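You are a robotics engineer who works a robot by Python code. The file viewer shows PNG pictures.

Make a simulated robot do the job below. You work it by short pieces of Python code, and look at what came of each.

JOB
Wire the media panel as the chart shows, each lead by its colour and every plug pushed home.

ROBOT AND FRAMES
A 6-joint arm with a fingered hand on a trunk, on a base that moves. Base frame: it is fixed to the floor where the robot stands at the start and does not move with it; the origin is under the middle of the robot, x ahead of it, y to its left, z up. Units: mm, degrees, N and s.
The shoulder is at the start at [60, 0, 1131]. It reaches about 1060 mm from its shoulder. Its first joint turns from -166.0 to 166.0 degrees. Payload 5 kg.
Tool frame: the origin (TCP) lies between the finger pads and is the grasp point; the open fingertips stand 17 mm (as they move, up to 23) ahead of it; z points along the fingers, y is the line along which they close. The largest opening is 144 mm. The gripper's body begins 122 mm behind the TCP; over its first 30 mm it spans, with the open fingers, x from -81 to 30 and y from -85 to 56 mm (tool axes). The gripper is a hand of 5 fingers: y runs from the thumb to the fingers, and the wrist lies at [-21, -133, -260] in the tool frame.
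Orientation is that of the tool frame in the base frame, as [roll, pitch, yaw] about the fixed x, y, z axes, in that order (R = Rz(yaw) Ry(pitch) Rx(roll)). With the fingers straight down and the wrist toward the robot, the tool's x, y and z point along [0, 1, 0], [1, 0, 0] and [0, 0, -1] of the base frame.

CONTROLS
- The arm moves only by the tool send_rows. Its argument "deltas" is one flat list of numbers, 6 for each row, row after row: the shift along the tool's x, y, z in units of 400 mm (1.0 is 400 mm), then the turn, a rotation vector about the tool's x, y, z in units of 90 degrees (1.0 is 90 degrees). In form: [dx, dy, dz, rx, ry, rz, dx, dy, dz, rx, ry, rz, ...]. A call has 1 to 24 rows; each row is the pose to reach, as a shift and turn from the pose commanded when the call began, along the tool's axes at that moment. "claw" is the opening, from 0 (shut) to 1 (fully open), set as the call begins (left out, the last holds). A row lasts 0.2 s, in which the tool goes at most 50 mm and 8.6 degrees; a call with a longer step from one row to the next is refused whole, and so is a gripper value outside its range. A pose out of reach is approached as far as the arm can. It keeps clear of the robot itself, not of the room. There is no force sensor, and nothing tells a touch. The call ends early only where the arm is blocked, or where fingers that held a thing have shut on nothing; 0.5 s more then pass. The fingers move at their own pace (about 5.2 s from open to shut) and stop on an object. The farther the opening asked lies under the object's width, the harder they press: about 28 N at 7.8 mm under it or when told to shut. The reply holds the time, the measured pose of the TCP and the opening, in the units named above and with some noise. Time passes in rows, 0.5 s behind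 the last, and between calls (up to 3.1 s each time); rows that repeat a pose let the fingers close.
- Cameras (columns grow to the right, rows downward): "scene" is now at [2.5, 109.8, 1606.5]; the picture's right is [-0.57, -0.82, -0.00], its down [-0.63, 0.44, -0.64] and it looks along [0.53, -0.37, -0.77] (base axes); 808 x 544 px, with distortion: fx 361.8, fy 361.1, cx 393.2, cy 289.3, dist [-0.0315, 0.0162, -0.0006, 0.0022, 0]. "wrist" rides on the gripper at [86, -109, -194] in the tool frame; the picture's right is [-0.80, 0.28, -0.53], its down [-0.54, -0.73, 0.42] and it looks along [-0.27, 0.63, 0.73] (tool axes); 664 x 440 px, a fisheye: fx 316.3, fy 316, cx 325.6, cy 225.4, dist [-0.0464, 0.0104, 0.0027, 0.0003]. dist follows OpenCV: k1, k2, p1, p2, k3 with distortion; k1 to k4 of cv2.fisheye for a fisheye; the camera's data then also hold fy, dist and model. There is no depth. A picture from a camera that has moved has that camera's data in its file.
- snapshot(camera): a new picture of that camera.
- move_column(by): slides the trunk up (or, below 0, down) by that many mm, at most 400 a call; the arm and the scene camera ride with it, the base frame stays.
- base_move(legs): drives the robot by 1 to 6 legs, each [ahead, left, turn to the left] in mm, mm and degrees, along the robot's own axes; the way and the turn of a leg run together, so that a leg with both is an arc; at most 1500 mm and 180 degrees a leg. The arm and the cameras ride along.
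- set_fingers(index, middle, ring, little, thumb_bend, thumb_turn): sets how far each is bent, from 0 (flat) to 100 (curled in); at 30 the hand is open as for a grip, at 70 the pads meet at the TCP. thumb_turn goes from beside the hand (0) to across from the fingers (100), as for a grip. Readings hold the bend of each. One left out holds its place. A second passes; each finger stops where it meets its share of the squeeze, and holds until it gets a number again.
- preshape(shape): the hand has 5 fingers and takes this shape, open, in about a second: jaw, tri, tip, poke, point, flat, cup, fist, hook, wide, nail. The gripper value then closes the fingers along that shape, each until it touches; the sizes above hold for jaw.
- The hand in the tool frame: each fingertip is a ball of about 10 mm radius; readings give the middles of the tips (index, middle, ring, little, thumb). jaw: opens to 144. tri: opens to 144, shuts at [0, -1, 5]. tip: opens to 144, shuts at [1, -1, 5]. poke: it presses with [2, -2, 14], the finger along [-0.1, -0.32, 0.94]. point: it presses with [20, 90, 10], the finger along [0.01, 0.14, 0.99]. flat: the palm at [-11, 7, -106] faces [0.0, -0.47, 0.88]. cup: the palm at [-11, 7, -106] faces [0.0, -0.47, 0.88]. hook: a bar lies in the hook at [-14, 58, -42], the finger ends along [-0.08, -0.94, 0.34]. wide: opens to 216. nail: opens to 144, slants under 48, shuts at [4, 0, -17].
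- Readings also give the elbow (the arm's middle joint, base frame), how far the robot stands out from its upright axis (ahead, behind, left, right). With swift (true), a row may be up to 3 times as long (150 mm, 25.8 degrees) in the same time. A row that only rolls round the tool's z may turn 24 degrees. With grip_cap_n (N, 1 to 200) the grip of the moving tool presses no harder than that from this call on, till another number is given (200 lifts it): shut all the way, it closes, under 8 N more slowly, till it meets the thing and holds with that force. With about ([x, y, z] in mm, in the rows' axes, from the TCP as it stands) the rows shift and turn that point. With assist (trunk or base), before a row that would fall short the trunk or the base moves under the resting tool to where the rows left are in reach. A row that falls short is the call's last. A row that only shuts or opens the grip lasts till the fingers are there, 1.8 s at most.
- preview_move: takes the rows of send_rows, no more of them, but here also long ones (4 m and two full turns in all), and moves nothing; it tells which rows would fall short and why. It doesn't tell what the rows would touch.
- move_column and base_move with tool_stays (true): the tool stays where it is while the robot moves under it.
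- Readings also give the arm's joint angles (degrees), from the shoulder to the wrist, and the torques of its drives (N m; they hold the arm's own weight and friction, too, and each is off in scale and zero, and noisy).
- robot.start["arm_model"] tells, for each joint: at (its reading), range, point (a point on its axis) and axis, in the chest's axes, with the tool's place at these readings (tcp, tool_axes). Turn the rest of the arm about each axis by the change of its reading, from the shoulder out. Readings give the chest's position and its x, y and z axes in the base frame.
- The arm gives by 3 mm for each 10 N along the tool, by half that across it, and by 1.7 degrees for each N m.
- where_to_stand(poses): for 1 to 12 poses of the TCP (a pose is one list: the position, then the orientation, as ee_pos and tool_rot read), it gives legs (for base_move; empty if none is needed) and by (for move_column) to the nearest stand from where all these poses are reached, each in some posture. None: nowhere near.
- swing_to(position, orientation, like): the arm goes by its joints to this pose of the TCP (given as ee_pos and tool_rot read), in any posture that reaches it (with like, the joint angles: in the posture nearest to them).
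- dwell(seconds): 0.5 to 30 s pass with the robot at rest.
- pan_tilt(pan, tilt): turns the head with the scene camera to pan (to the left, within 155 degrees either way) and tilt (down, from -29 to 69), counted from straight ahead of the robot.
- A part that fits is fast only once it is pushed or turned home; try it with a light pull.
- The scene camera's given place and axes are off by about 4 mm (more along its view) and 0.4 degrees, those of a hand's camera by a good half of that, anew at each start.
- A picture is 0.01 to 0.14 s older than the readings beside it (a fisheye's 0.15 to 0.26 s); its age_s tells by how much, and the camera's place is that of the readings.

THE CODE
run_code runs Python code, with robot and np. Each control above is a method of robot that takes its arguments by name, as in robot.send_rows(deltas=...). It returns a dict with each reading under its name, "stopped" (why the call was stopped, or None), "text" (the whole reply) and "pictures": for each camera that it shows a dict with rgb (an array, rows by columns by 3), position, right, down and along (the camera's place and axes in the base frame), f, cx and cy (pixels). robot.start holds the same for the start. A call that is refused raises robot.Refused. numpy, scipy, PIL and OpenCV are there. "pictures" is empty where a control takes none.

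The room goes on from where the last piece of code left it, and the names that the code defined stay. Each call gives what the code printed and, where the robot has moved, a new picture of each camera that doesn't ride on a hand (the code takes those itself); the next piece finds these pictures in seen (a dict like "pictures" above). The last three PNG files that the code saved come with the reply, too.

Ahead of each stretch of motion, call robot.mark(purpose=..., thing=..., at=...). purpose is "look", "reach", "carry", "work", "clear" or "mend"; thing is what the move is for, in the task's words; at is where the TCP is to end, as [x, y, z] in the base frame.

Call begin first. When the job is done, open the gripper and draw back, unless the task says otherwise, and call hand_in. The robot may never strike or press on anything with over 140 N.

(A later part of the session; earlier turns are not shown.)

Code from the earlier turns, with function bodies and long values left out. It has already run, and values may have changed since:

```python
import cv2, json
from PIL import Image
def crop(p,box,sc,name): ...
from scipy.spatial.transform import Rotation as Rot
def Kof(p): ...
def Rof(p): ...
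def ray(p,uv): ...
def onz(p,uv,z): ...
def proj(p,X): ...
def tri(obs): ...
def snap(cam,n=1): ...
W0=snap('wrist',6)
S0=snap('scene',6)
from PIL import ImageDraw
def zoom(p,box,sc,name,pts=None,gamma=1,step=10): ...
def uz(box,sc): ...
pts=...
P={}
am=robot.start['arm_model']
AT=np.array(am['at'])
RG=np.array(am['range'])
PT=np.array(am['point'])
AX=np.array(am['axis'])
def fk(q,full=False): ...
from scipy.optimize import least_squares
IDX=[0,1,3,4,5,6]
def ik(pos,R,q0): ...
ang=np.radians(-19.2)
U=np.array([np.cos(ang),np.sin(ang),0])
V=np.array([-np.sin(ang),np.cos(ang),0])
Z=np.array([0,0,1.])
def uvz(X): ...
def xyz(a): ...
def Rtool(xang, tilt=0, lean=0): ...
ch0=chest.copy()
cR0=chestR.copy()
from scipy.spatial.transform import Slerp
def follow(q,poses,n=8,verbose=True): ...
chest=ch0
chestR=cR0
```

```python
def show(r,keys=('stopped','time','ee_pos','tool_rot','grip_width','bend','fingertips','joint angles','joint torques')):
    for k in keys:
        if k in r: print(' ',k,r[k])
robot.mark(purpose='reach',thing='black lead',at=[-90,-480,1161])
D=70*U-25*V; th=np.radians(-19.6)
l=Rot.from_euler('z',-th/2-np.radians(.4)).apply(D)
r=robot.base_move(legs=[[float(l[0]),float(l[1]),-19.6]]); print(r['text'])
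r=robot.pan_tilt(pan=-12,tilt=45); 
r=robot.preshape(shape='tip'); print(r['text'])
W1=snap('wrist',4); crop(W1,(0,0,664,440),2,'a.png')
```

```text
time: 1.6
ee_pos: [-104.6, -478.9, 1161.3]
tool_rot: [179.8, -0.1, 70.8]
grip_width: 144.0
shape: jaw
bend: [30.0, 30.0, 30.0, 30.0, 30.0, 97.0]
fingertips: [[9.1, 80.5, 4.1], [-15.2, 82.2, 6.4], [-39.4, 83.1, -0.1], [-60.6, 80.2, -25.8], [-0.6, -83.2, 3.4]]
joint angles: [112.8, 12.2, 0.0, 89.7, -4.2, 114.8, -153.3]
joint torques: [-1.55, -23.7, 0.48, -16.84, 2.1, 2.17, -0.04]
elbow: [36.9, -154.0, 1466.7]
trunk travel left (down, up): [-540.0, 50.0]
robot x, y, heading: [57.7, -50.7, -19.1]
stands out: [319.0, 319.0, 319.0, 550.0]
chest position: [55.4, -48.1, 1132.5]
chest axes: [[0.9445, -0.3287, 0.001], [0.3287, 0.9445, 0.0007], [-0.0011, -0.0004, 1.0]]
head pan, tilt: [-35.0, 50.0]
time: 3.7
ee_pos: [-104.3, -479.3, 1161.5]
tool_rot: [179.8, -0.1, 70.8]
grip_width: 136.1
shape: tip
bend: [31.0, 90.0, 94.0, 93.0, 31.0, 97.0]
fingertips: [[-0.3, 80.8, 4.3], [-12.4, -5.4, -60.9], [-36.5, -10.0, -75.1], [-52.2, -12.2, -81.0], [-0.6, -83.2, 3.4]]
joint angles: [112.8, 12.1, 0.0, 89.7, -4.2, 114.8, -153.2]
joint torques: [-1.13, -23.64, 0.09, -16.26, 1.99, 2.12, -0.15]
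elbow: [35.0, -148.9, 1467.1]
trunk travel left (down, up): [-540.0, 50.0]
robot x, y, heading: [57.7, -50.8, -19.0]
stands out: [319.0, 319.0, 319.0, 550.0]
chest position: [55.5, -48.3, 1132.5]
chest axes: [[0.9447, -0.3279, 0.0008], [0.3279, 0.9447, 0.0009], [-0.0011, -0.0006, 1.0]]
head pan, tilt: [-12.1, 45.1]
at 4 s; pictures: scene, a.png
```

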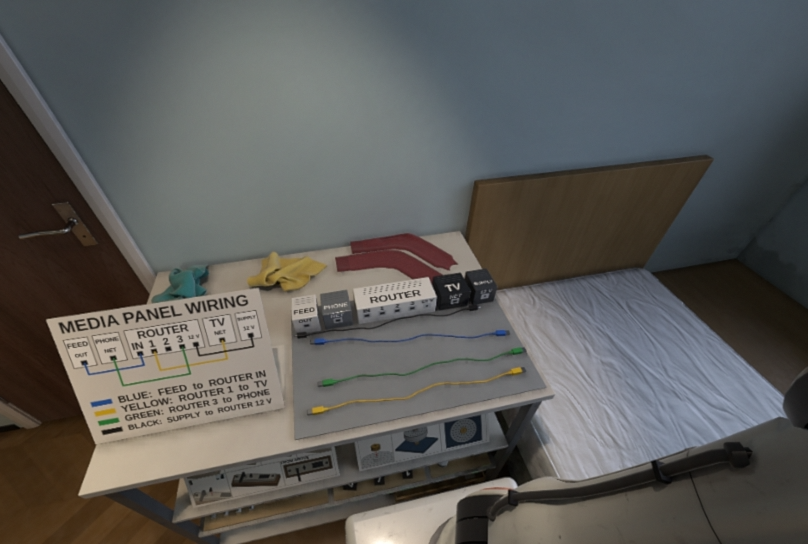

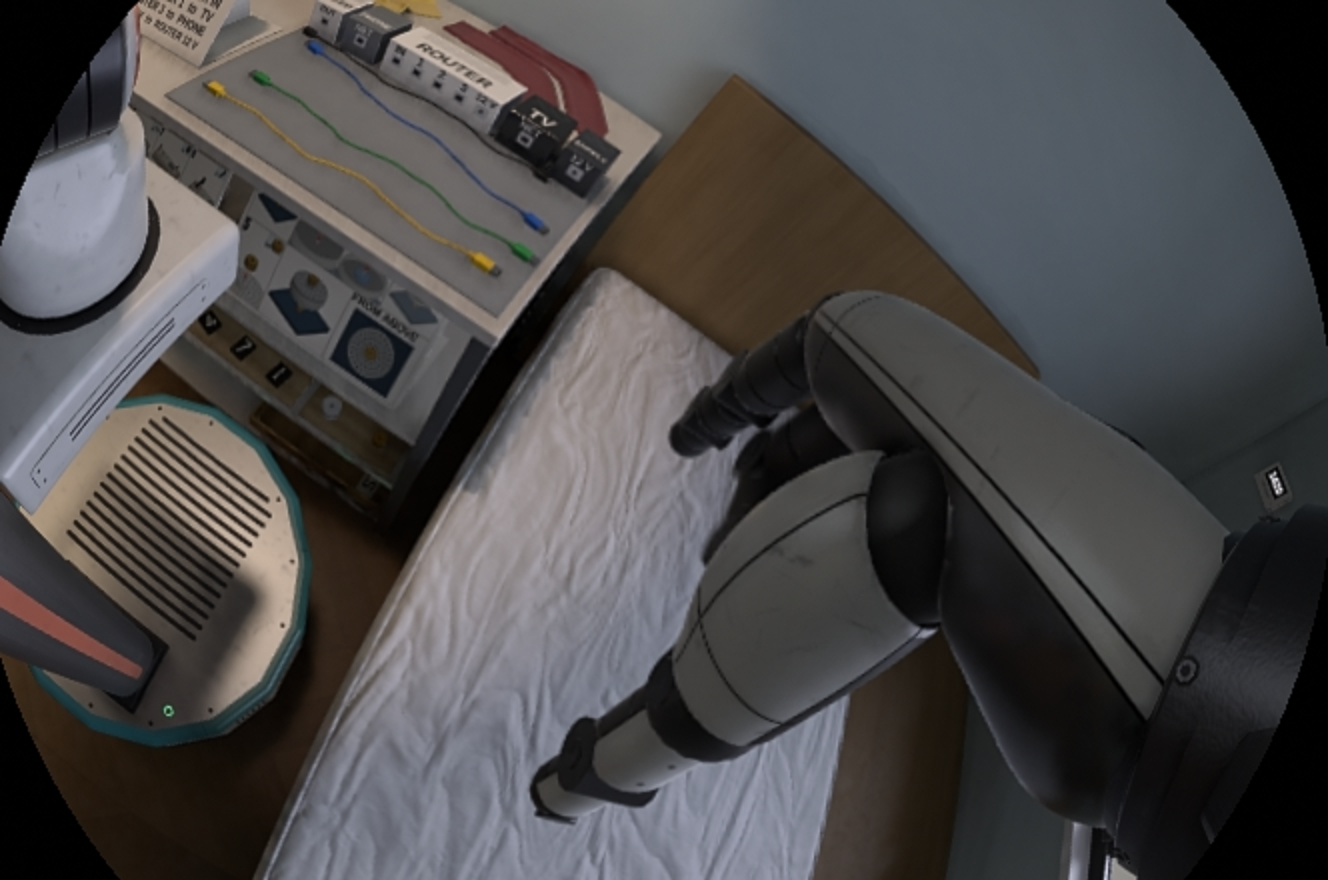

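```python
S1=snap('scene',6)
LOG=[]
def pose_of(r): return np.array(r['ee_pos']),Rot.from_euler('xyz',r['tool_rot'],degrees=True).as_matrix()
def upd(r):
    global last,chest,chestR
    last=r;chest=np.array(r['chest position']);chestR=np.array(r['chest axes']).T
upd(r)
CMD=list(pose_of(r))
print('cam in tool',CMD[1].T@(W1['position']-CMD[0]),CMD[1].T@Rof(W1))
from scipy.interpolate import PchipInterpolator
def plan(wps,vmax=45,wmax=8,ease=True,nmin=1):
    ps=[CMD[0]]+[np.array(w[0],float) for w in wps];Rs=[CMD[1]]+[w[1] for w in wps]
    seg=[max(np.linalg.norm(ps[i+1]-ps[i])/vmax,np.degrees(Rot.from_matrix(Rs[i].T@Rs[i+1]).magnitude())/wmax,1e-3) for i in range(len(wps))]
    s=np.r_[0,np.cumsum(seg)];sl=Slerp(s,Rot.from_matrix(Rs))
    f=PchipInterpolator(s,uvz(np.array(ps)))
    n=max(nmin,int(np.ceil(s[-1]*(1.15 if ease else 1)-1e-6)))
    while True:
        t=np.arange(1,n+1)/n
        if ease and n>3:
            v=np.minimum(1,np.minimum(np.arange(1,n+1),np.arange(n,0,-1))/2.5);t=np.cumsum(v)/v.sum()
        t=np.clip(t*s[-1],0,s[-1]);pp=xyz(f(t));RR=sl(t).as_matrix()
        dp=np.linalg.norm(np.diff(np.r_[[ps[0]],pp],axis=0),axis=1).max()
        RA=np.r_[[Rs[0]],RR];dr=max(np.degrees(Rot.from_matrix(RA[i].T@RA[i+1]).magnitude()) for i in range(n))
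        if dp<49 and dr<8.45: break
        n+=1
    return list(zip(pp,RR))
def rows_of(path):
    out=[]
    for p_,R_ in path:
        out+=list(CMD[1].T@(p_-CMD[0])/400)+list(np.degrees(Rot.from_matrix(CMD[1].T@R_).as_rotvec())/90)
    return [float(x) for x in out]
def check(path):
    q=np.array(last['joint angles']);em=0;dq=0;m6=999
    for p_,R_ in path:
        q2,e=ik(p_,R_,q);em=max(em,e);dq=max(dq,abs(q2-q).max());q=q2;m6=min(m6,q[5])
    print('rows',len(path),'end q',q.round(0),'err',round(em,1),'max dq',round(dq,1),'min q6',round(m6))
    return em
def run(path,claw=None,hold=0,quiet=False,**kw):
    path=list(path)+[path[-1]]*hold
    while path:
        k=len(path) if len(path)<=24 else min(24,(len(path)+1)//2)
        part,path=path[:k],path[k:]
        a=dict(deltas=rows_of(part),**kw)
        if claw is not None: a['claw']=float(claw)
        r=robot.send_rows(**a);upd(r);CMD[0],CMD[1]=part[-1][0].copy(),part[-1][1].copy()
        LOG.append((CMD[0].copy(),CMD[1].copy(),{k:v for k,v in r.items() if k!='pictures'}))
        if r['stopped']: print('STOPPED',r['text']);break
    if not quiet: status()
    return r
def status():
    p_,R_=pose_of(last)
    print('t',last['time'],'uvz',uvz(p_).round(1),'err',uvz(p_-CMD[0]).round(1),'rot err',uvz(np.degrees(Rot.from_matrix(R_@CMD[1].T).as_rotvec())).round(2),'grip',last['grip_width'],'tips',last['fingertips'][0],last['fingertips'][4])
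    print('   q',last['joint angles'],'tq',last['joint torques'])
def mark(purpose,thing,a): robot.mark(purpose=purpose,thing=thing,at=[float(x) for x in np.round(a,1)])
tgt=xyz((650,-230,900))
path=plan([(xyz((400,-420,1080)),Rtool(88)),(tgt,Rtool(70))])
if check(path)<1:
    mark('reach','black lead',tgt)
    r=run(path,claw=0.25);print(r['pictures'].keys())
    W2=snap('wrist',6); crop(W2,(0,0,664,440),2,'a.png')
    p_,R_=pose_of(r);print('cam in tool',R_.T@(W2['position']-p_),R_.T@Rof(W2))
```

```text
cam in tool [  85.24 -107.03 -194.33] [[-0.8  -0.54 -0.27]
 [ 0.28 -0.73  0.63]
 [-0.53  0.42  0.73]]
rows 19 end q [ 25.  17.   0. 124.  65.   4. -71.] err 0.0 max dq 7.6 min q6 4
t 11.1 uvz [ 653.  -229.3  900. ] err [3.  0.7 0. ] rot err [0.1  0.28 0.1 ] grip 40.6 tips [2.9, 26.3, 5.1] [-0.2, -30.5, 3.6]
   q [24.5, 17.4, 0.0, 124.0, 52.2, 3.9, -57.8] tq [-0.84, -24.67, 0.4, -15.79, 0.05, -0.85, -0.07]
dict_keys([])
cam in tool [  87.25 -107.87 -193.44] [[-0.8  -0.54 -0.27]
 [ 0.28 -0.72  0.63]
 [-0.54  0.42  0.73]]
at 11 s; pictures: scene, a.png
```

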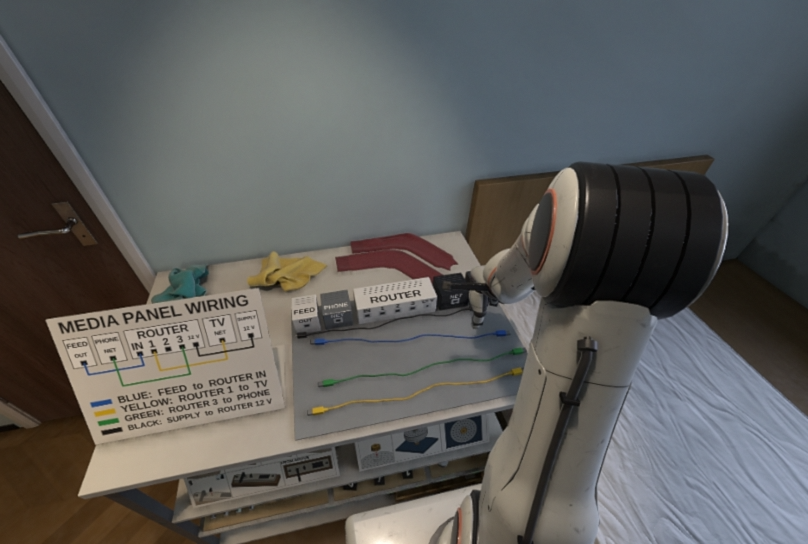

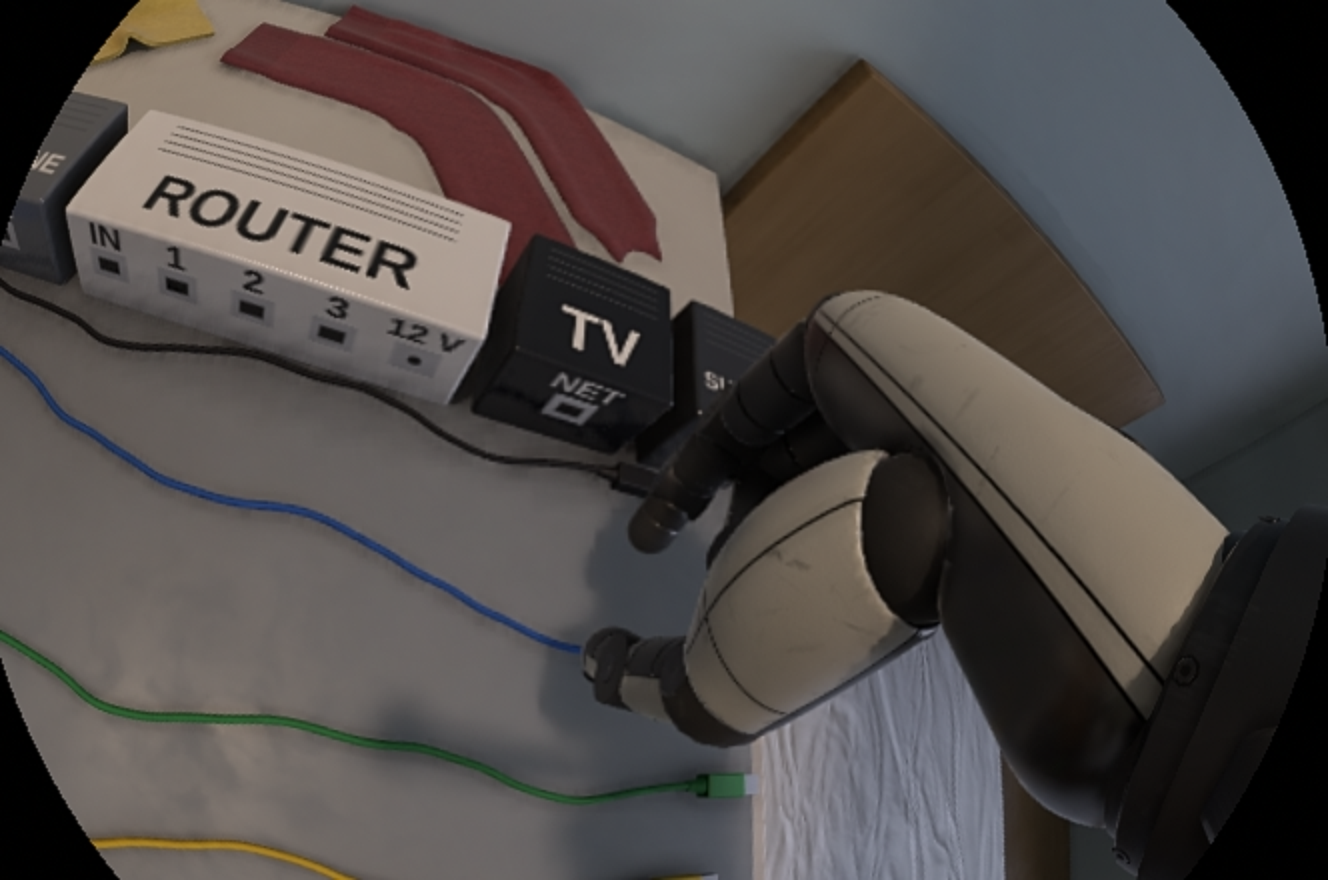

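```python
zoom(W2,(20,80,350,270),4,'a.png',gamma=.55)
zoom(W2,(330,370,400,440),14,'b.png',gamma=.7,step=5)
def ortho(p,z,box,sc,name=None,gamma=.7,step=20,pts=None):
    # box=(u0,u1,v0,v1); up = +u, left = +v
    u0,u1,v0,v1=box;H=int((u1-u0)*sc);Wd=int((v1-v0)*sc)
    uu,vv=np.meshgrid(u1-(np.arange(H)+.5)/sc,v1-(np.arange(Wd)+.5)/sc,indexing='ij')
    m=pj(p,xyz(np.c_[uu.ravel(),vv.ravel(),np.full(uu.size,z)])).reshape(H,Wd,2).astype(np.float32)
    a=cv2.remap((255*(p['rgb']/255.)**gamma).astype(np.uint8),m[...,0],m[...,1],cv2.INTER_CUBIC)
    im=Image.fromarray(a);d=ImageDraw.Draw(im)
    for v in range(-(-int(v0)//step)*step,int(v1),step):
        X=(v1-v)*sc;d.line([(X,0),(X,8)],fill=(255,255,0));d.text((X+2,8),str(v),fill=(255,255,0))
        for u in range(-(-int(u0)//step)*step,int(u1),step): d.point((X,(u1-u)*sc),fill=(255,255,0))
    for u in range(-(-int(u0)//step)*step,int(u1),step):
        Y=(u1-u)*sc;d.line([(0,Y),(8,Y)],fill=(255,255,0));d.text((10,Y-5),str(u),fill=(255,255,0))
    if pts is not None:
        for q in pts: X=(v1-q[1])*sc;Y=(u1-q[0])*sc;d.ellipse([X-2,Y-2,X+2,Y+2],fill=(255,0,0))
    if name: im.save(name)
    return im
def pjc(p,c):
    x=c[:,0]/c[:,2];y=c[:,1]/c[:,2];k=p['dist'];r2=x*x+y*y
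    if p['model']=='radial':
        g=1+k[0]*r2+k[1]*r2**2;xd=x*g+2*k[2]*x*y+k[3]*(r2+2*x*x);yd=y*g+k[2]*(r2+2*y*y)+2*k[3]*x*y
    else:
        rr=np.hypot(c[:,0],c[:,1])+1e-12;t=np.arctan2(rr,c[:,2]);g=t*(1+k[0]*t**2+k[1]*t**4+k[2]*t**6+k[3]*t**8)/rr;xd=c[:,0]*g;yd=c[:,1]*g
    return np.c_[p['f']*xd+p['cx'],p['fy']*yd+p['cy']]
def pj(p,X): return pjc(p,(np.array(X,float).reshape(-1,3)-p['position'])@Rof(p))
ortho(W2,799,(500,800,-380,120),2.8,'c.png',gamma=.55)
for i in range(3):
    q=robot.snapshot(camera='wrist')['pictures']['wrist'];print(q['position'],q['along'].tolist(),q['age_s'])
```

```text
[ 513.4 -296.2 1094. ] [0.3155, -0.6016, -0.7339] 0.211
[ 513.4 -296.2 1094. ] [0.3155, -0.6016, -0.7339] 0.211
[ 513.4 -296.2 1094. ] [0.3155, -0.6016, -0.7339] 0.211
at 11 s; pictures: a.png, b.png, c.png
```

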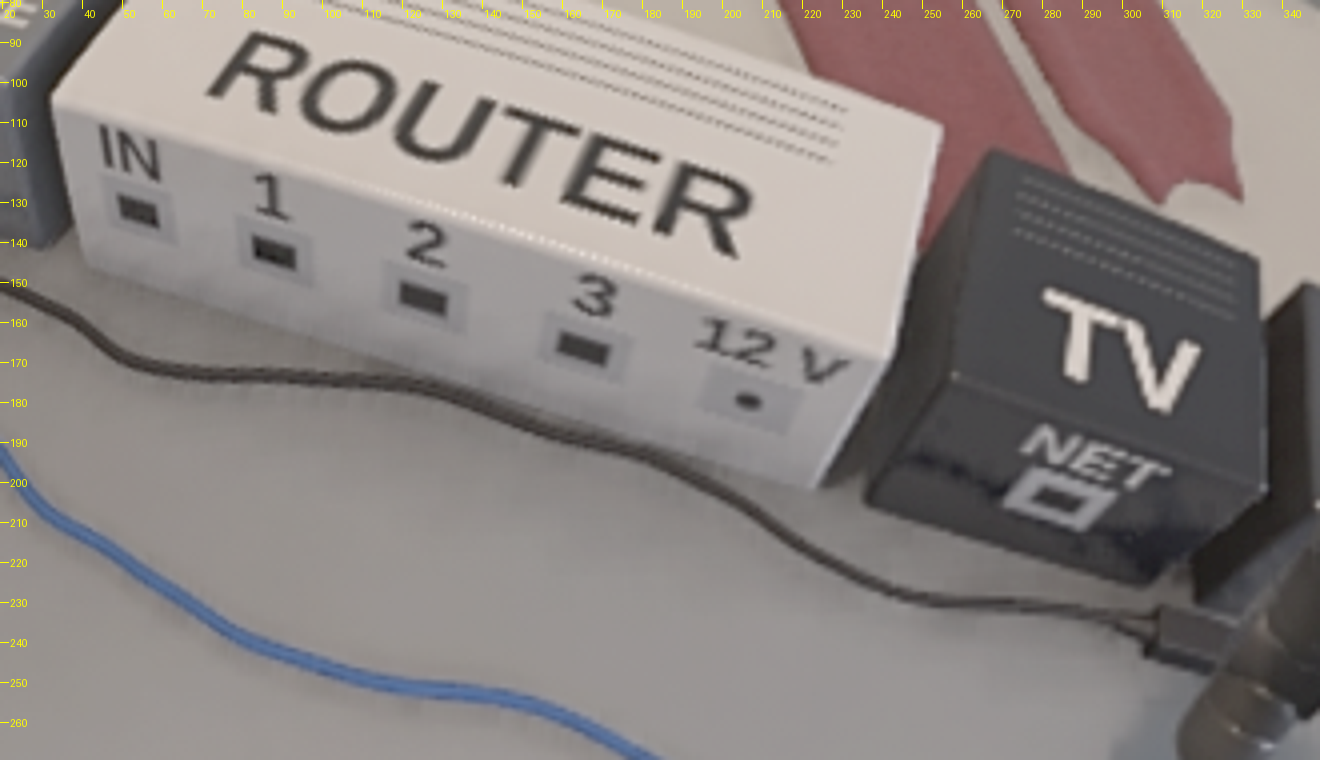

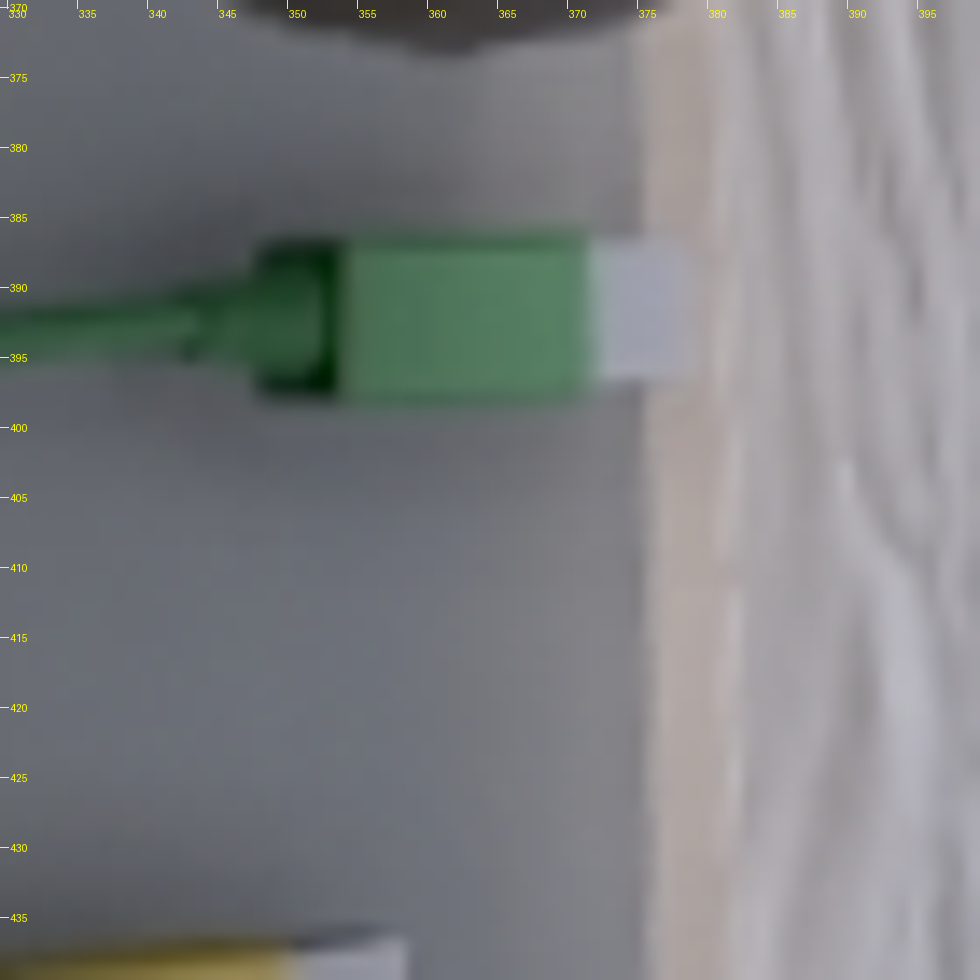

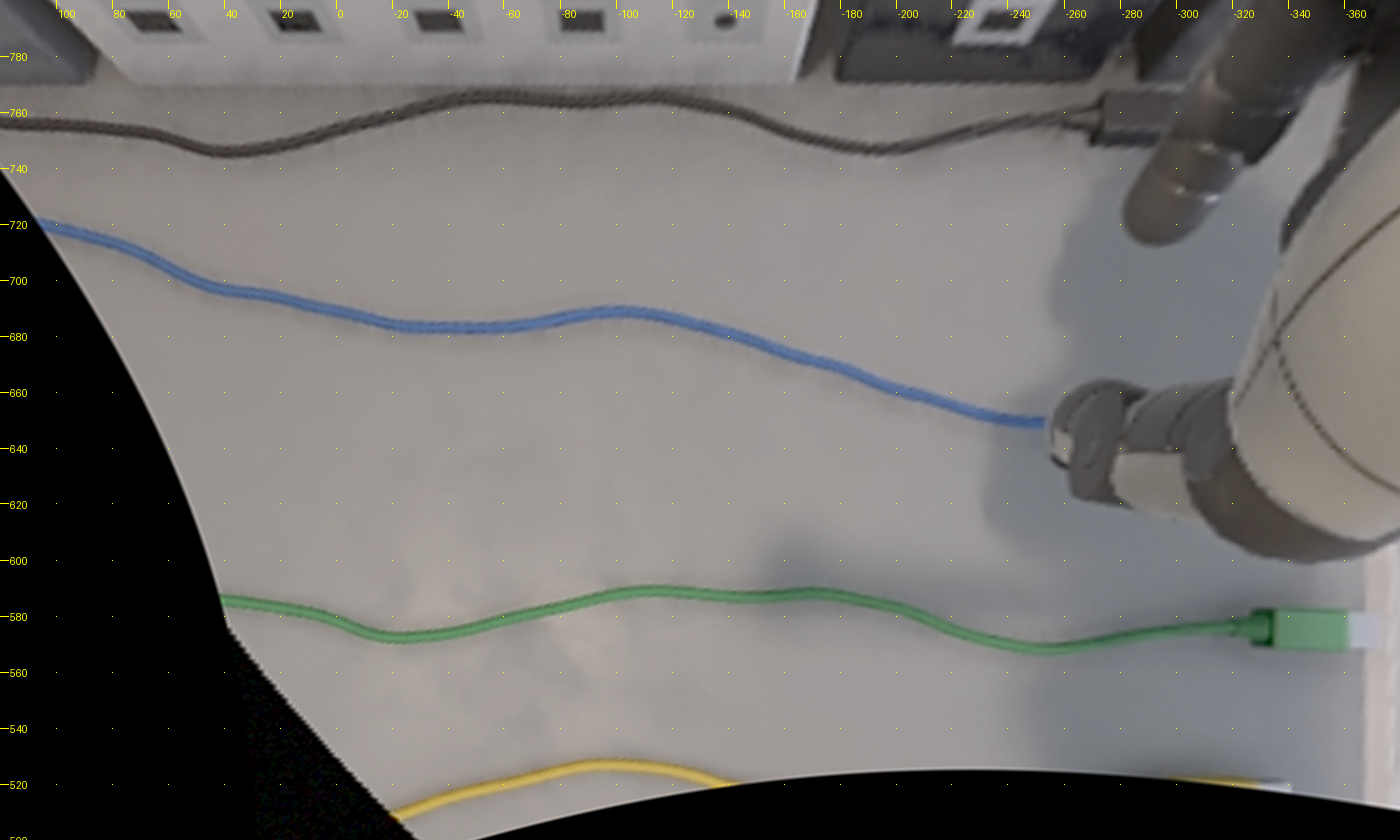

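```python
def wall(p,u,box,sc,name=None,gamma=.7,step=10,pts=None,raw=False):
    z0,z1,v0,v1=box;H=int(round((z1-z0)*sc));Wd=int(round((v1-v0)*sc))
    zz,vv=np.meshgrid(z1-(np.arange(H)+.5)/sc,v1-(np.arange(Wd)+.5)/sc,indexing='ij')
    m=pj(p,xyz(np.c_[np.full(zz.size,u),vv.ravel(),zz.ravel()])).reshape(H,Wd,2).astype(np.float32)
    a=cv2.remap((255*(p['rgb']/255.)**gamma).astype(np.float32),m[...,0],m[...,1],cv2.INTER_CUBIC)
    if raw: return a,vv,zz
    im=Image.fromarray(np.clip(a,0,255).astype(np.uint8));d=ImageDraw.Draw(im)
    for v in range(-(-int(v0)//step)*step,int(v1),step):
        X=(v1-v)*sc;d.line([(X,0),(X,8)],fill=(255,255,0));d.text((X+2,8),str(v),fill=(255,255,0))
    for z in range(-(-int(z0)//step)*step,int(z1),step):
        Y=(z1-z)*sc;d.line([(0,Y),(8,Y)],fill=(255,255,0));d.text((10,Y-5),str(z),fill=(255,255,0))
    if pts is not None:
        for q in pts: X=(v1-q[1])*sc;Y=(z1-q[2])*sc;d.ellipse([X-2,Y-2,X+2,Y+2],fill=(255,0,0))
    if name: im.save(name)
    return im
wall(W2,771,(790,875,-270,80),4,'a.png')
w=uz((20,80),4)
obs2={'IN':(138,211),'1':(274,253),'2':(423,299),'3':(582,348),'12V':(748,401),'TV':(1060,497),'routTL':(52,98),'routTR':(891,360),'routBL':(87,266),'routBR':(817,490),'routBackR':(943,127)}
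w0=uz((140,10),5); c0=uz((260,200),5.5)
for k,a in obs2.items():
    X,e=tri([(W0,w0(*pts[k][0])),(W2,w(*a))]);X2,e2=tri([(W0,w0(*pts[k][0])),(W2,w(*a)),(S0,c0(*pts[k][1]))]);print(k,uvz(X).round(1),np.round(e,1).tolist(),uvz(X2).round(1))
p_,R_=pose_of(last)
tips=np.array(last['fingertips'])
zoom(W2,(270,130,490,390),4,'b.png',gamma=.55,pts=pj(W2,p_+tips@R_.T))
S2=snap('scene',6)
zoom(S2,(420,220,560,350),8,'c.png',gamma=.6,pts=pj(S2,p_+tips@R_.T))
```

```text
IN [764.6  42.2 837.8] [[-0.0, -0.0], [0.1, 0.0]] [768.6  45.7 832.6]
1 [763.6  -2.8 839.3] [[-0.0, 0.0], [0.0, -0.0]] [768.5   0.8 833. ]
2 [763.2 -46.7 839.6] [[0.1, 0.1], [-0.2, 0.0]] [768.3 -43.6 833.2]
3 [764.8 -90.5 837.9] [[0.0, 0.0], [-0.1, 0.0]] [768.6 -88.5 832.8]
12V [ 764.3 -135.   838.1] [[0.1, 0.0], [-0.2, 0.1]] [ 767.6 -133.5  833.7]
TV [ 763.8 -220.1  838.5] [[0.6, -0.1], [-1.2, 1.0]] [ 765.7 -218.8  835.6]
routTL [766.8  69.1 868.2] [[0.0, 0.1], [-0.3, -0.2]] [770.4  72.6 864. ]
routTR [ 768.  -162.6  865.1] [[0.3, -0.0], [-0.8, 0.6]] [ 770.5 -161.5  862.3]
routBL [762.2  65.  810.5] [[0.1, 0.2], [-0.5, -0.2]] [769.1  71.3 801.9]
routBR [ 768.7 -164.5  804. ] [[-0.4, 0.0], [1.0, -0.6]] [ 772.2 -162.8  799.4]
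routBackR [ 847.4 -161.6  871.2] [[0.1, 0.0], [-0.2, 0.2]] [ 851.3 -160.2  867.3]
at 11 s; pictures: a.png, b.png, c.png
```

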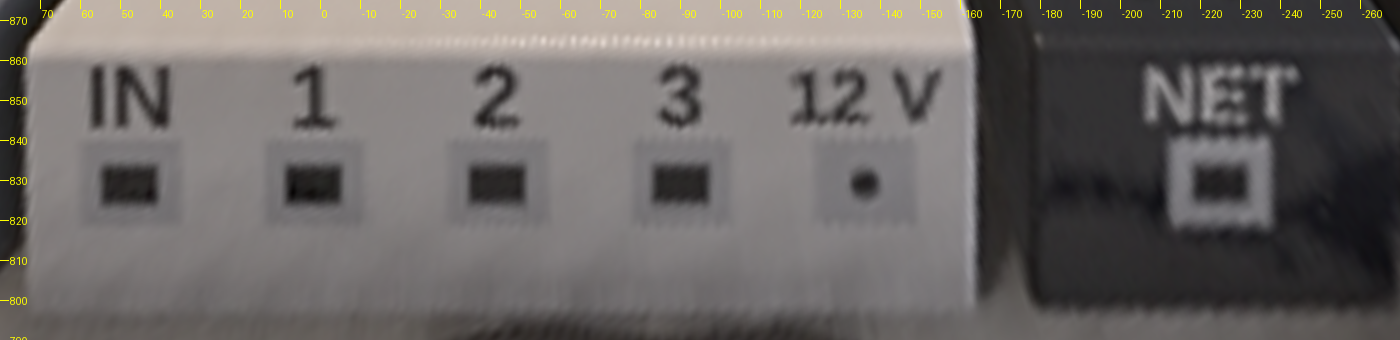

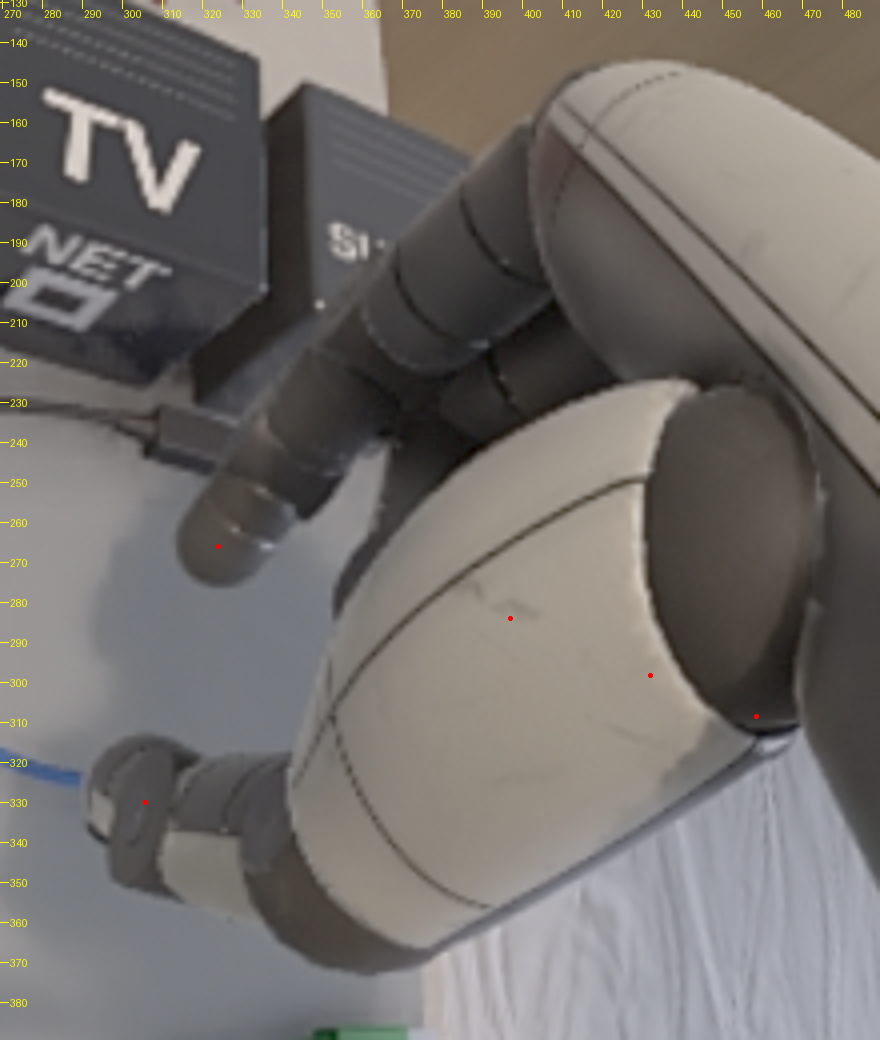

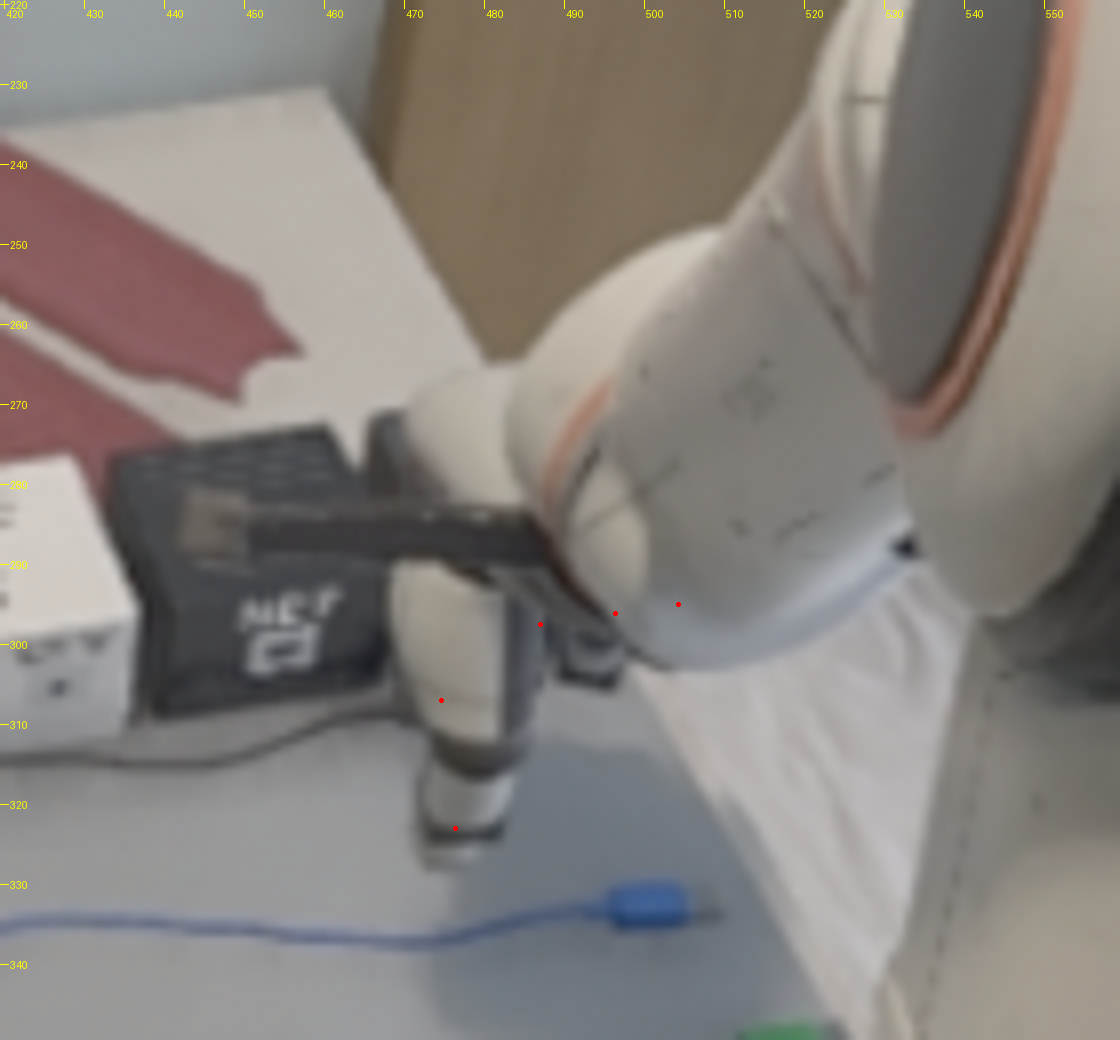

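```python
cb=uz((20,210),5)
for n,a in {'TR':(1075,80),'TL':(62,265),'BR':(1240,645),'BL':(370,850)}.items():
    print(n,[uvz(onz(S0,[cb(*a)],z))[0].round(0).tolist() for z in ((800,) if n[0]=='B' else (950,975,1000,1025,1050))])
zoom(S2,(30,260,330,470),4,'a.png',gamma=.8)
zoom(W0,(120,0,260,70),8,'b.png',gamma=.8)
```

```text
TR [[845.0, 321.0, 950.0], [811.0, 313.0, 975.0], [778.0, 304.0, 1000.0], [744.0, 296.0, 1025.0], [711.0, 288.0, 1050.0]]
TL [[839.0, 831.0, 950.0], [806.0, 803.0, 975.0], [773.0, 775.0, 1000.0], [739.0, 748.0, 1025.0], [706.0, 720.0, 1050.0]]
BR [[546.0, 285.0, 800.0]]
BL [[541.0, 706.0, 800.0]]
at 11 s; pictures: a.png, b.png
```

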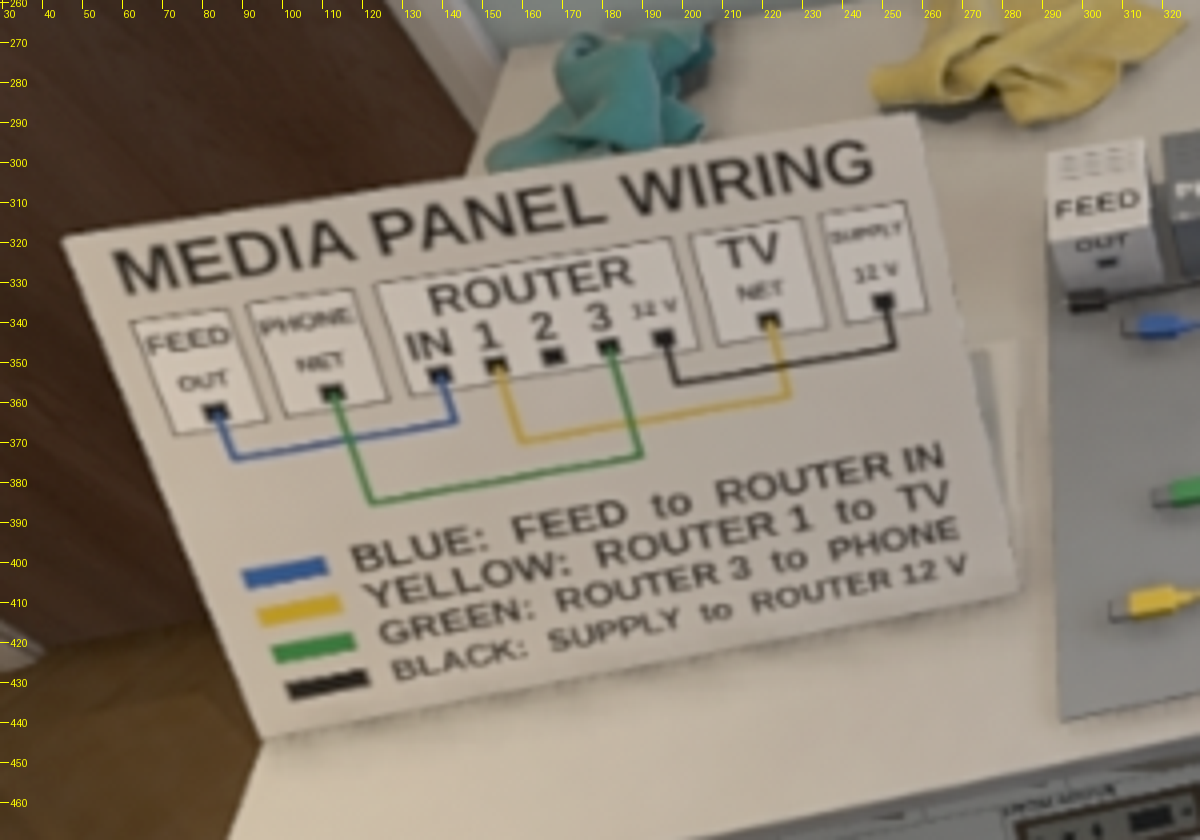

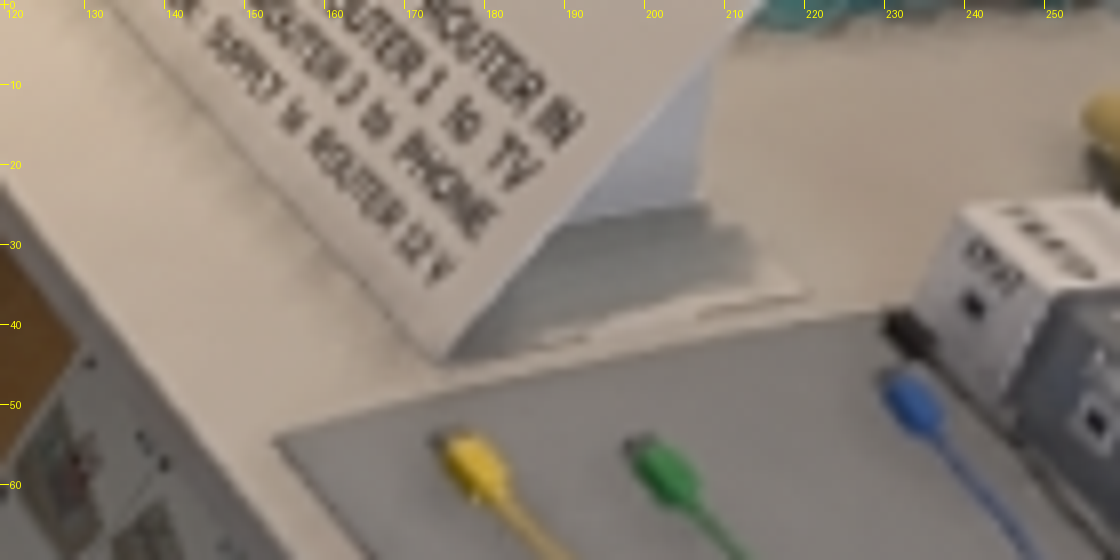

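```python
def allik(pos,R):
    sols=[]
    for q5 in (-130,-45,45,130):
        for q6 in (-80,80):
            for q7 in (-110,0,110):
                q,e=ik(pos,R,[-10,30,0,90,q5,q6,q7])
                if e<.5 and not any(abs(q-s).max()<3 for s in sols): sols.append(q)
    return [s.round(0)[IDX].tolist() for s in sols]
upd(last);chB=chest.copy()
import time;t0=time.time()
for dz in (0,-200):
    chest=chB+dz*Z;print('dz',dz)
    for n,a,R in [('FEED B',(755,217,832),Rtool(180,-30)),('PHONE B',(755,129,832),Rtool(180,-30)),('gL B',(593,176,808),Rtool(270,-30)),('gL B225',(650,150,830),Rtool(225,-30)),('bL B255',(690,150,808),Rtool(255,-30)),('gR B',(580,-333,808),Rtool(90,-30))]:
        print(n,allik(xyz(a),R))
chest=chB; print(time.time()-t0)
```

```text
dz 0
FEED B [[-12.0, 39.0, 105.0, -79.0, -35.0, 18.0]]
PHONE B [[-2.0, 38.0, 108.0, -83.0, -42.0, 18.0]]
gL B [[-8.0, 51.0, 87.0, -121.0, -97.0, 13.0], [-9.0, 51.0, 87.0, -0.0, 97.0, 134.0]]
gL B225 [[-0.0, 41.0, 103.0, -106.0, -73.0, 18.0], [-0.0, 41.0, 103.0, 33.0, 73.0, 157.0]]
bL B255 [[-3.0, 59.0, 72.0, -114.0, -101.0, 24.0], [-3.0, 59.0, 72.0, 3.0, 101.0, 142.0]]
gR B [[32.0, 29.0, 133.0, 11.0, -32.0, -37.0]]
dz -200
FEED B [[-12.0, 19.0, 102.0, -111.0, -43.0, 61.0], [-12.0, 19.0, 102.0, 47.0, 42.0, -141.0]]
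PHONE B [[-2.0, 18.0, 105.0, -108.0, -50.0, 56.0], [-2.0, 18.0, 105.0, 46.0, 50.0, -151.0]]
gL B [[-8.0, 33.0, 86.0, -109.0, -121.0, 34.0], [-8.0, 33.0, 86.0, -12.0, 121.0, 131.0]]
gL B225 [[-0.0, 21.0, 100.0, -106.0, -91.0, 43.0], [-0.0, 21.0, 100.0, 20.0, 91.0, 169.0]]
bL B255 [[-3.0, 42.0, 71.0, -103.0, -122.0, 45.0], [-3.0, 42.0, 71.0, -7.0, 122.0, 141.0]]
gR B [[32.0, -0.0, 132.0, -25.0, 3.0, -19.0], [32.0, -0.0, 131.0, 156.0, -3.0, 163.0]]
4.038109064102173
at 11 s; pictures: none, as the robot has not moved
```

```python
def jpath(pos,R,like,lead=None,n0=8):
    q0,e=ik(CMD[0],CMD[1],last['joint angles'])
    if abs(q0[5])<10: q0=np.array(last['joint angles'])
    q1,e=ik(pos,R,like);assert e<1
    Rs=[]
    ts=np.linspace(0,1,n0+1)[1:]
    for t in ts:
        q=q0+(q1-q0)*t
        if lead: q[5]=q0[5]+(q1[5]-q0[5])*t**lead
        Rs.append(fk(q)[1])
    Rs[-1]=R
    return ts,Rs
tgt=xyz((735,-190,865));Rt=Rtool(0,15)
ts,Rs=jpath(tgt,Rt,[0,47,0,86,-64,67,101],lead=.7)
path=plan([(CMD[0]+(tgt-CMD[0])*t**1.5,R) for t,R in zip(ts,Rs)])
if check(path)<1:
    mark('reach','black lead',tgt)
    r=run(path,claw=0.04)
    W3=snap('wrist',6); crop(W3,(0,0,664,440),2,'a.png')
    p_,R_=pose_of(r);print('cam in tool',R_.T@(W3['position']-p_),CMD[1].T@(W3['position']-CMD[0]))
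```

```text
rows 15 end q [  4.  33.   0. 107. -76.  48. 129.] err 0.0 max dq 16.5 min q6 7
t 15.2 uvz [ 734.5 -189.7  865.5] err [-0.5  0.3  0.5] rot err [0.1  0.1  0.13] grip 7.2 tips [2.0, 13.2, 6.6] [0.5, -13.6, 4.4]
   q [3.4, 33.5, 0.0, 107.2, -75.4, 48.2, 129.0] tq [-1.12, -28.89, 0.22, -14.47, -1.47, 0.68, -0.2]
cam in tool [  88.13 -110.2  -191.7 ] [  87.96 -110.25 -192.39]
at 15 s; pictures: scene, a.png
```

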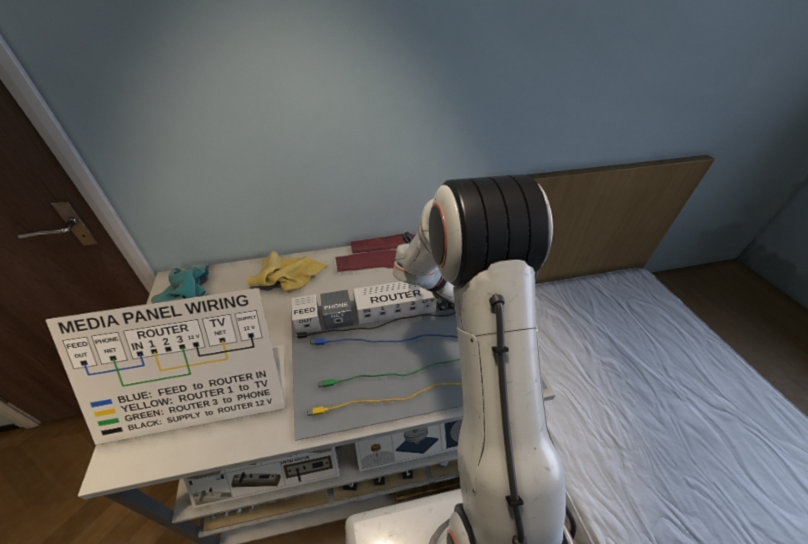

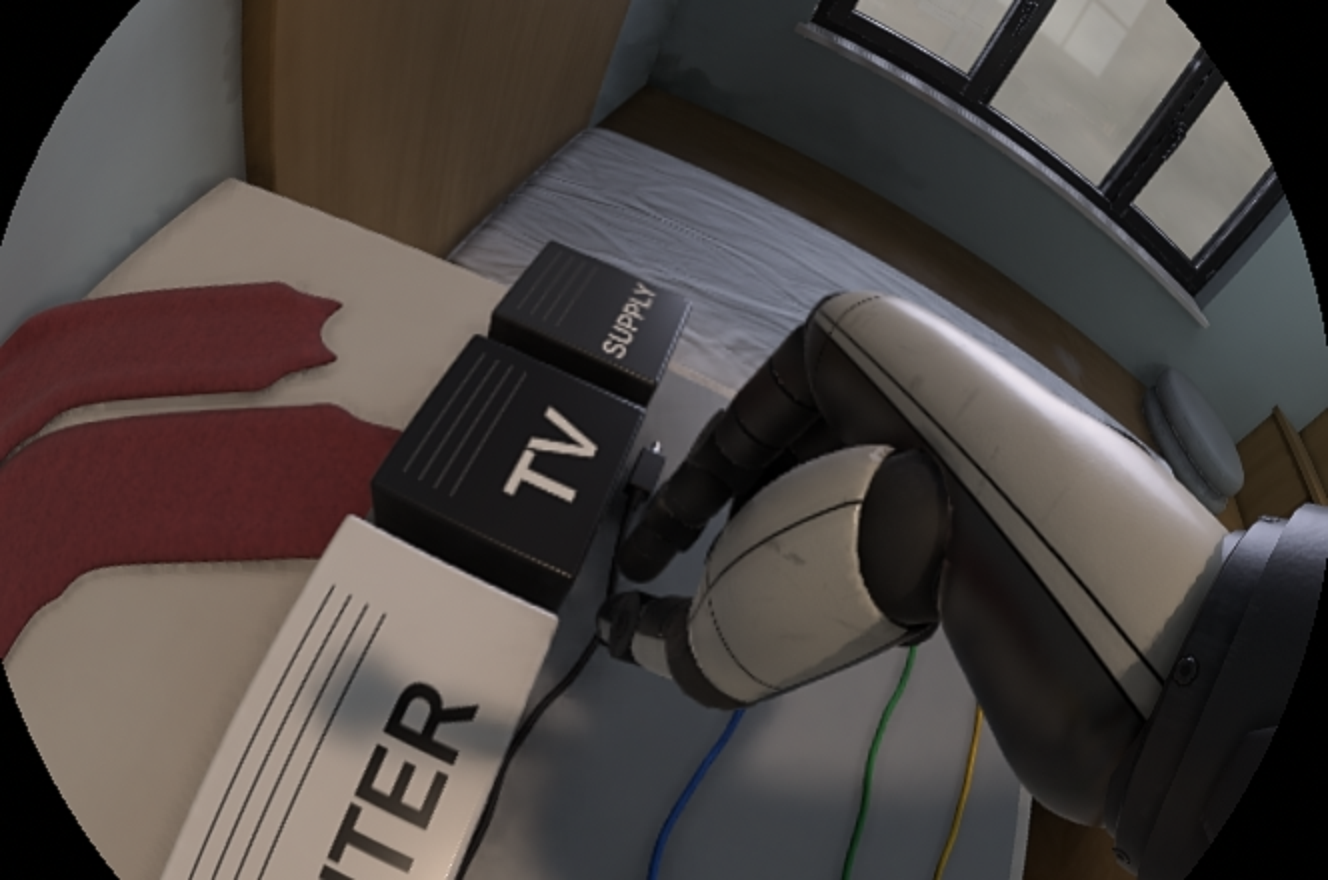

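```python
def gray(p):
    if 'g' not in p: p['g']=(np.sqrt(p['rgb'].astype(np.float32).mean(2)/255.)*255).astype(np.float32)
    return p['g']
def patch(p,c,kind,hs,res=.5):
    a=np.arange(-hs[0],hs[0]+res/2,res);b=np.arange(-hs[1],hs[1]+res/2,res)
    A,B=np.meshgrid(a,b,indexing='ij');e1=np.array([1,0,0.]) if kind=='top' else np.array([0,0,1.]);e2=np.array([0,1,0.])
    X=np.array(c)+A[...,None]*e1+B[...,None]*e2
    m=pj(p,xyz(X.reshape(-1,3))).reshape(A.shape+(2,)).astype(np.float32)
    return cv2.remap(gray(p),m[...,0],m[...,1],cv2.INTER_CUBIC),e1,e2
def match(pref,p,c,kind,hs,srch=10,res=.5,cref=None):
    T,e1,e2=patch(pref,c if cref is None else cref,kind,hs,res);I,_,_=patch(p,c,kind,(hs[0]+srch,hs[1]+srch),res)
    s=cv2.matchTemplate(I,T,cv2.TM_CCOEFF_NORMED);i,j=np.unravel_index(s.argmax(),s.shape)
    if not(0<i<s.shape[0]-1 and 0<j<s.shape[1]-1): return None,0,None
    di=.5*(s[i-1,j]-s[i+1,j])/(s[i-1,j]-2*s[i,j]+s[i+1,j]);dj=.5*(s[i,j-1]-s[i,j+1])/(s[i,j-1]-2*s[i,j]+s[i,j+1])
    off=((i+di)*res-srch)*e1+((j+dj)*res-srch)*e2
    return pj(p,xyz(np.array(c)+off))[0],s[i,j],off
def onu(p,uv,u):
    d=uvz(ray(p,uv));o=uvz(p['position']);return o+d*((u-o[0])/d[:,0])[:,None]
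F={}
for n,uv,z,hs in [('R2',(194,133),866,(14,12)),('E',(171,124),866,(14,12)),('T',(148,117),866,(14,12)),('TVt',(300,168),866,(14,22)),('vent',(222,110),866,(16,12)),('rBack',(254,112),866,(8,8)),('sock',(320,127),797,(22,22)),('tabBR',(359,87),797,(25,25))]:
    c=uvz(onz(W2,[uv],z))[0]
    uv3,sc,off=match(W2,W3,c,'top',hs)
    if uv3 is None: print(n,'none');continue
    X,e=tri([(W2,uv),(W3,uv3)]);print(n,round(sc,2),uvz(X).round(1),np.round(e,2).tolist())
    F[n]=dict(ref=W2,uv=uv,c=uvz(X),kind='top',hs=hs)
a=ortho(W2,866,(750,880,-360,80),3,gamma=.55);b=ortho(W3,866,(750,880,-360,80),3,gamma=.55)
Image.fromarray(np.r_[np.array(a),np.array(b)]).save('a.png')
a=ortho(W2,801,(640,790,-360,80),3,gamma=.55);b=ortho(W3,801,(640,790,-360,80),3,gamma=.5)
Image.fromarray(np.r_[np.array(a),np.array(b)]).save('b.png')
```

```text
R2 0.94 [ 782.9 -106.9  876. ] [[-0.85, -0.09], [0.25, -1.26]]
E 0.93 [784.7 -82.9 876. ] [[-0.68, -0.14], [0.2, -1.05]]
T 0.32 [784.6 -59.1 875.8] [[-0.4, -0.12], [0.1, -0.64]]
TVt 0.97 [ 786.1 -217.6  875.5] [[-1.09, 0.19], [0.33, -1.45]]
vent 0.7 [ 824.6 -125.4  876.6] [[-0.52, -0.02], [0.18, -0.82]]
rBack 0.97 [ 840.3 -158.6  875.3] [[-1.01, 0.06], [0.38, -1.52]]
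sock 0.99 [ 945.6 -279.9  808.4] [[-0.89, 0.22], [0.31, -1.2]]
tabBR none
at 15 s; pictures: a.png, b.png
```

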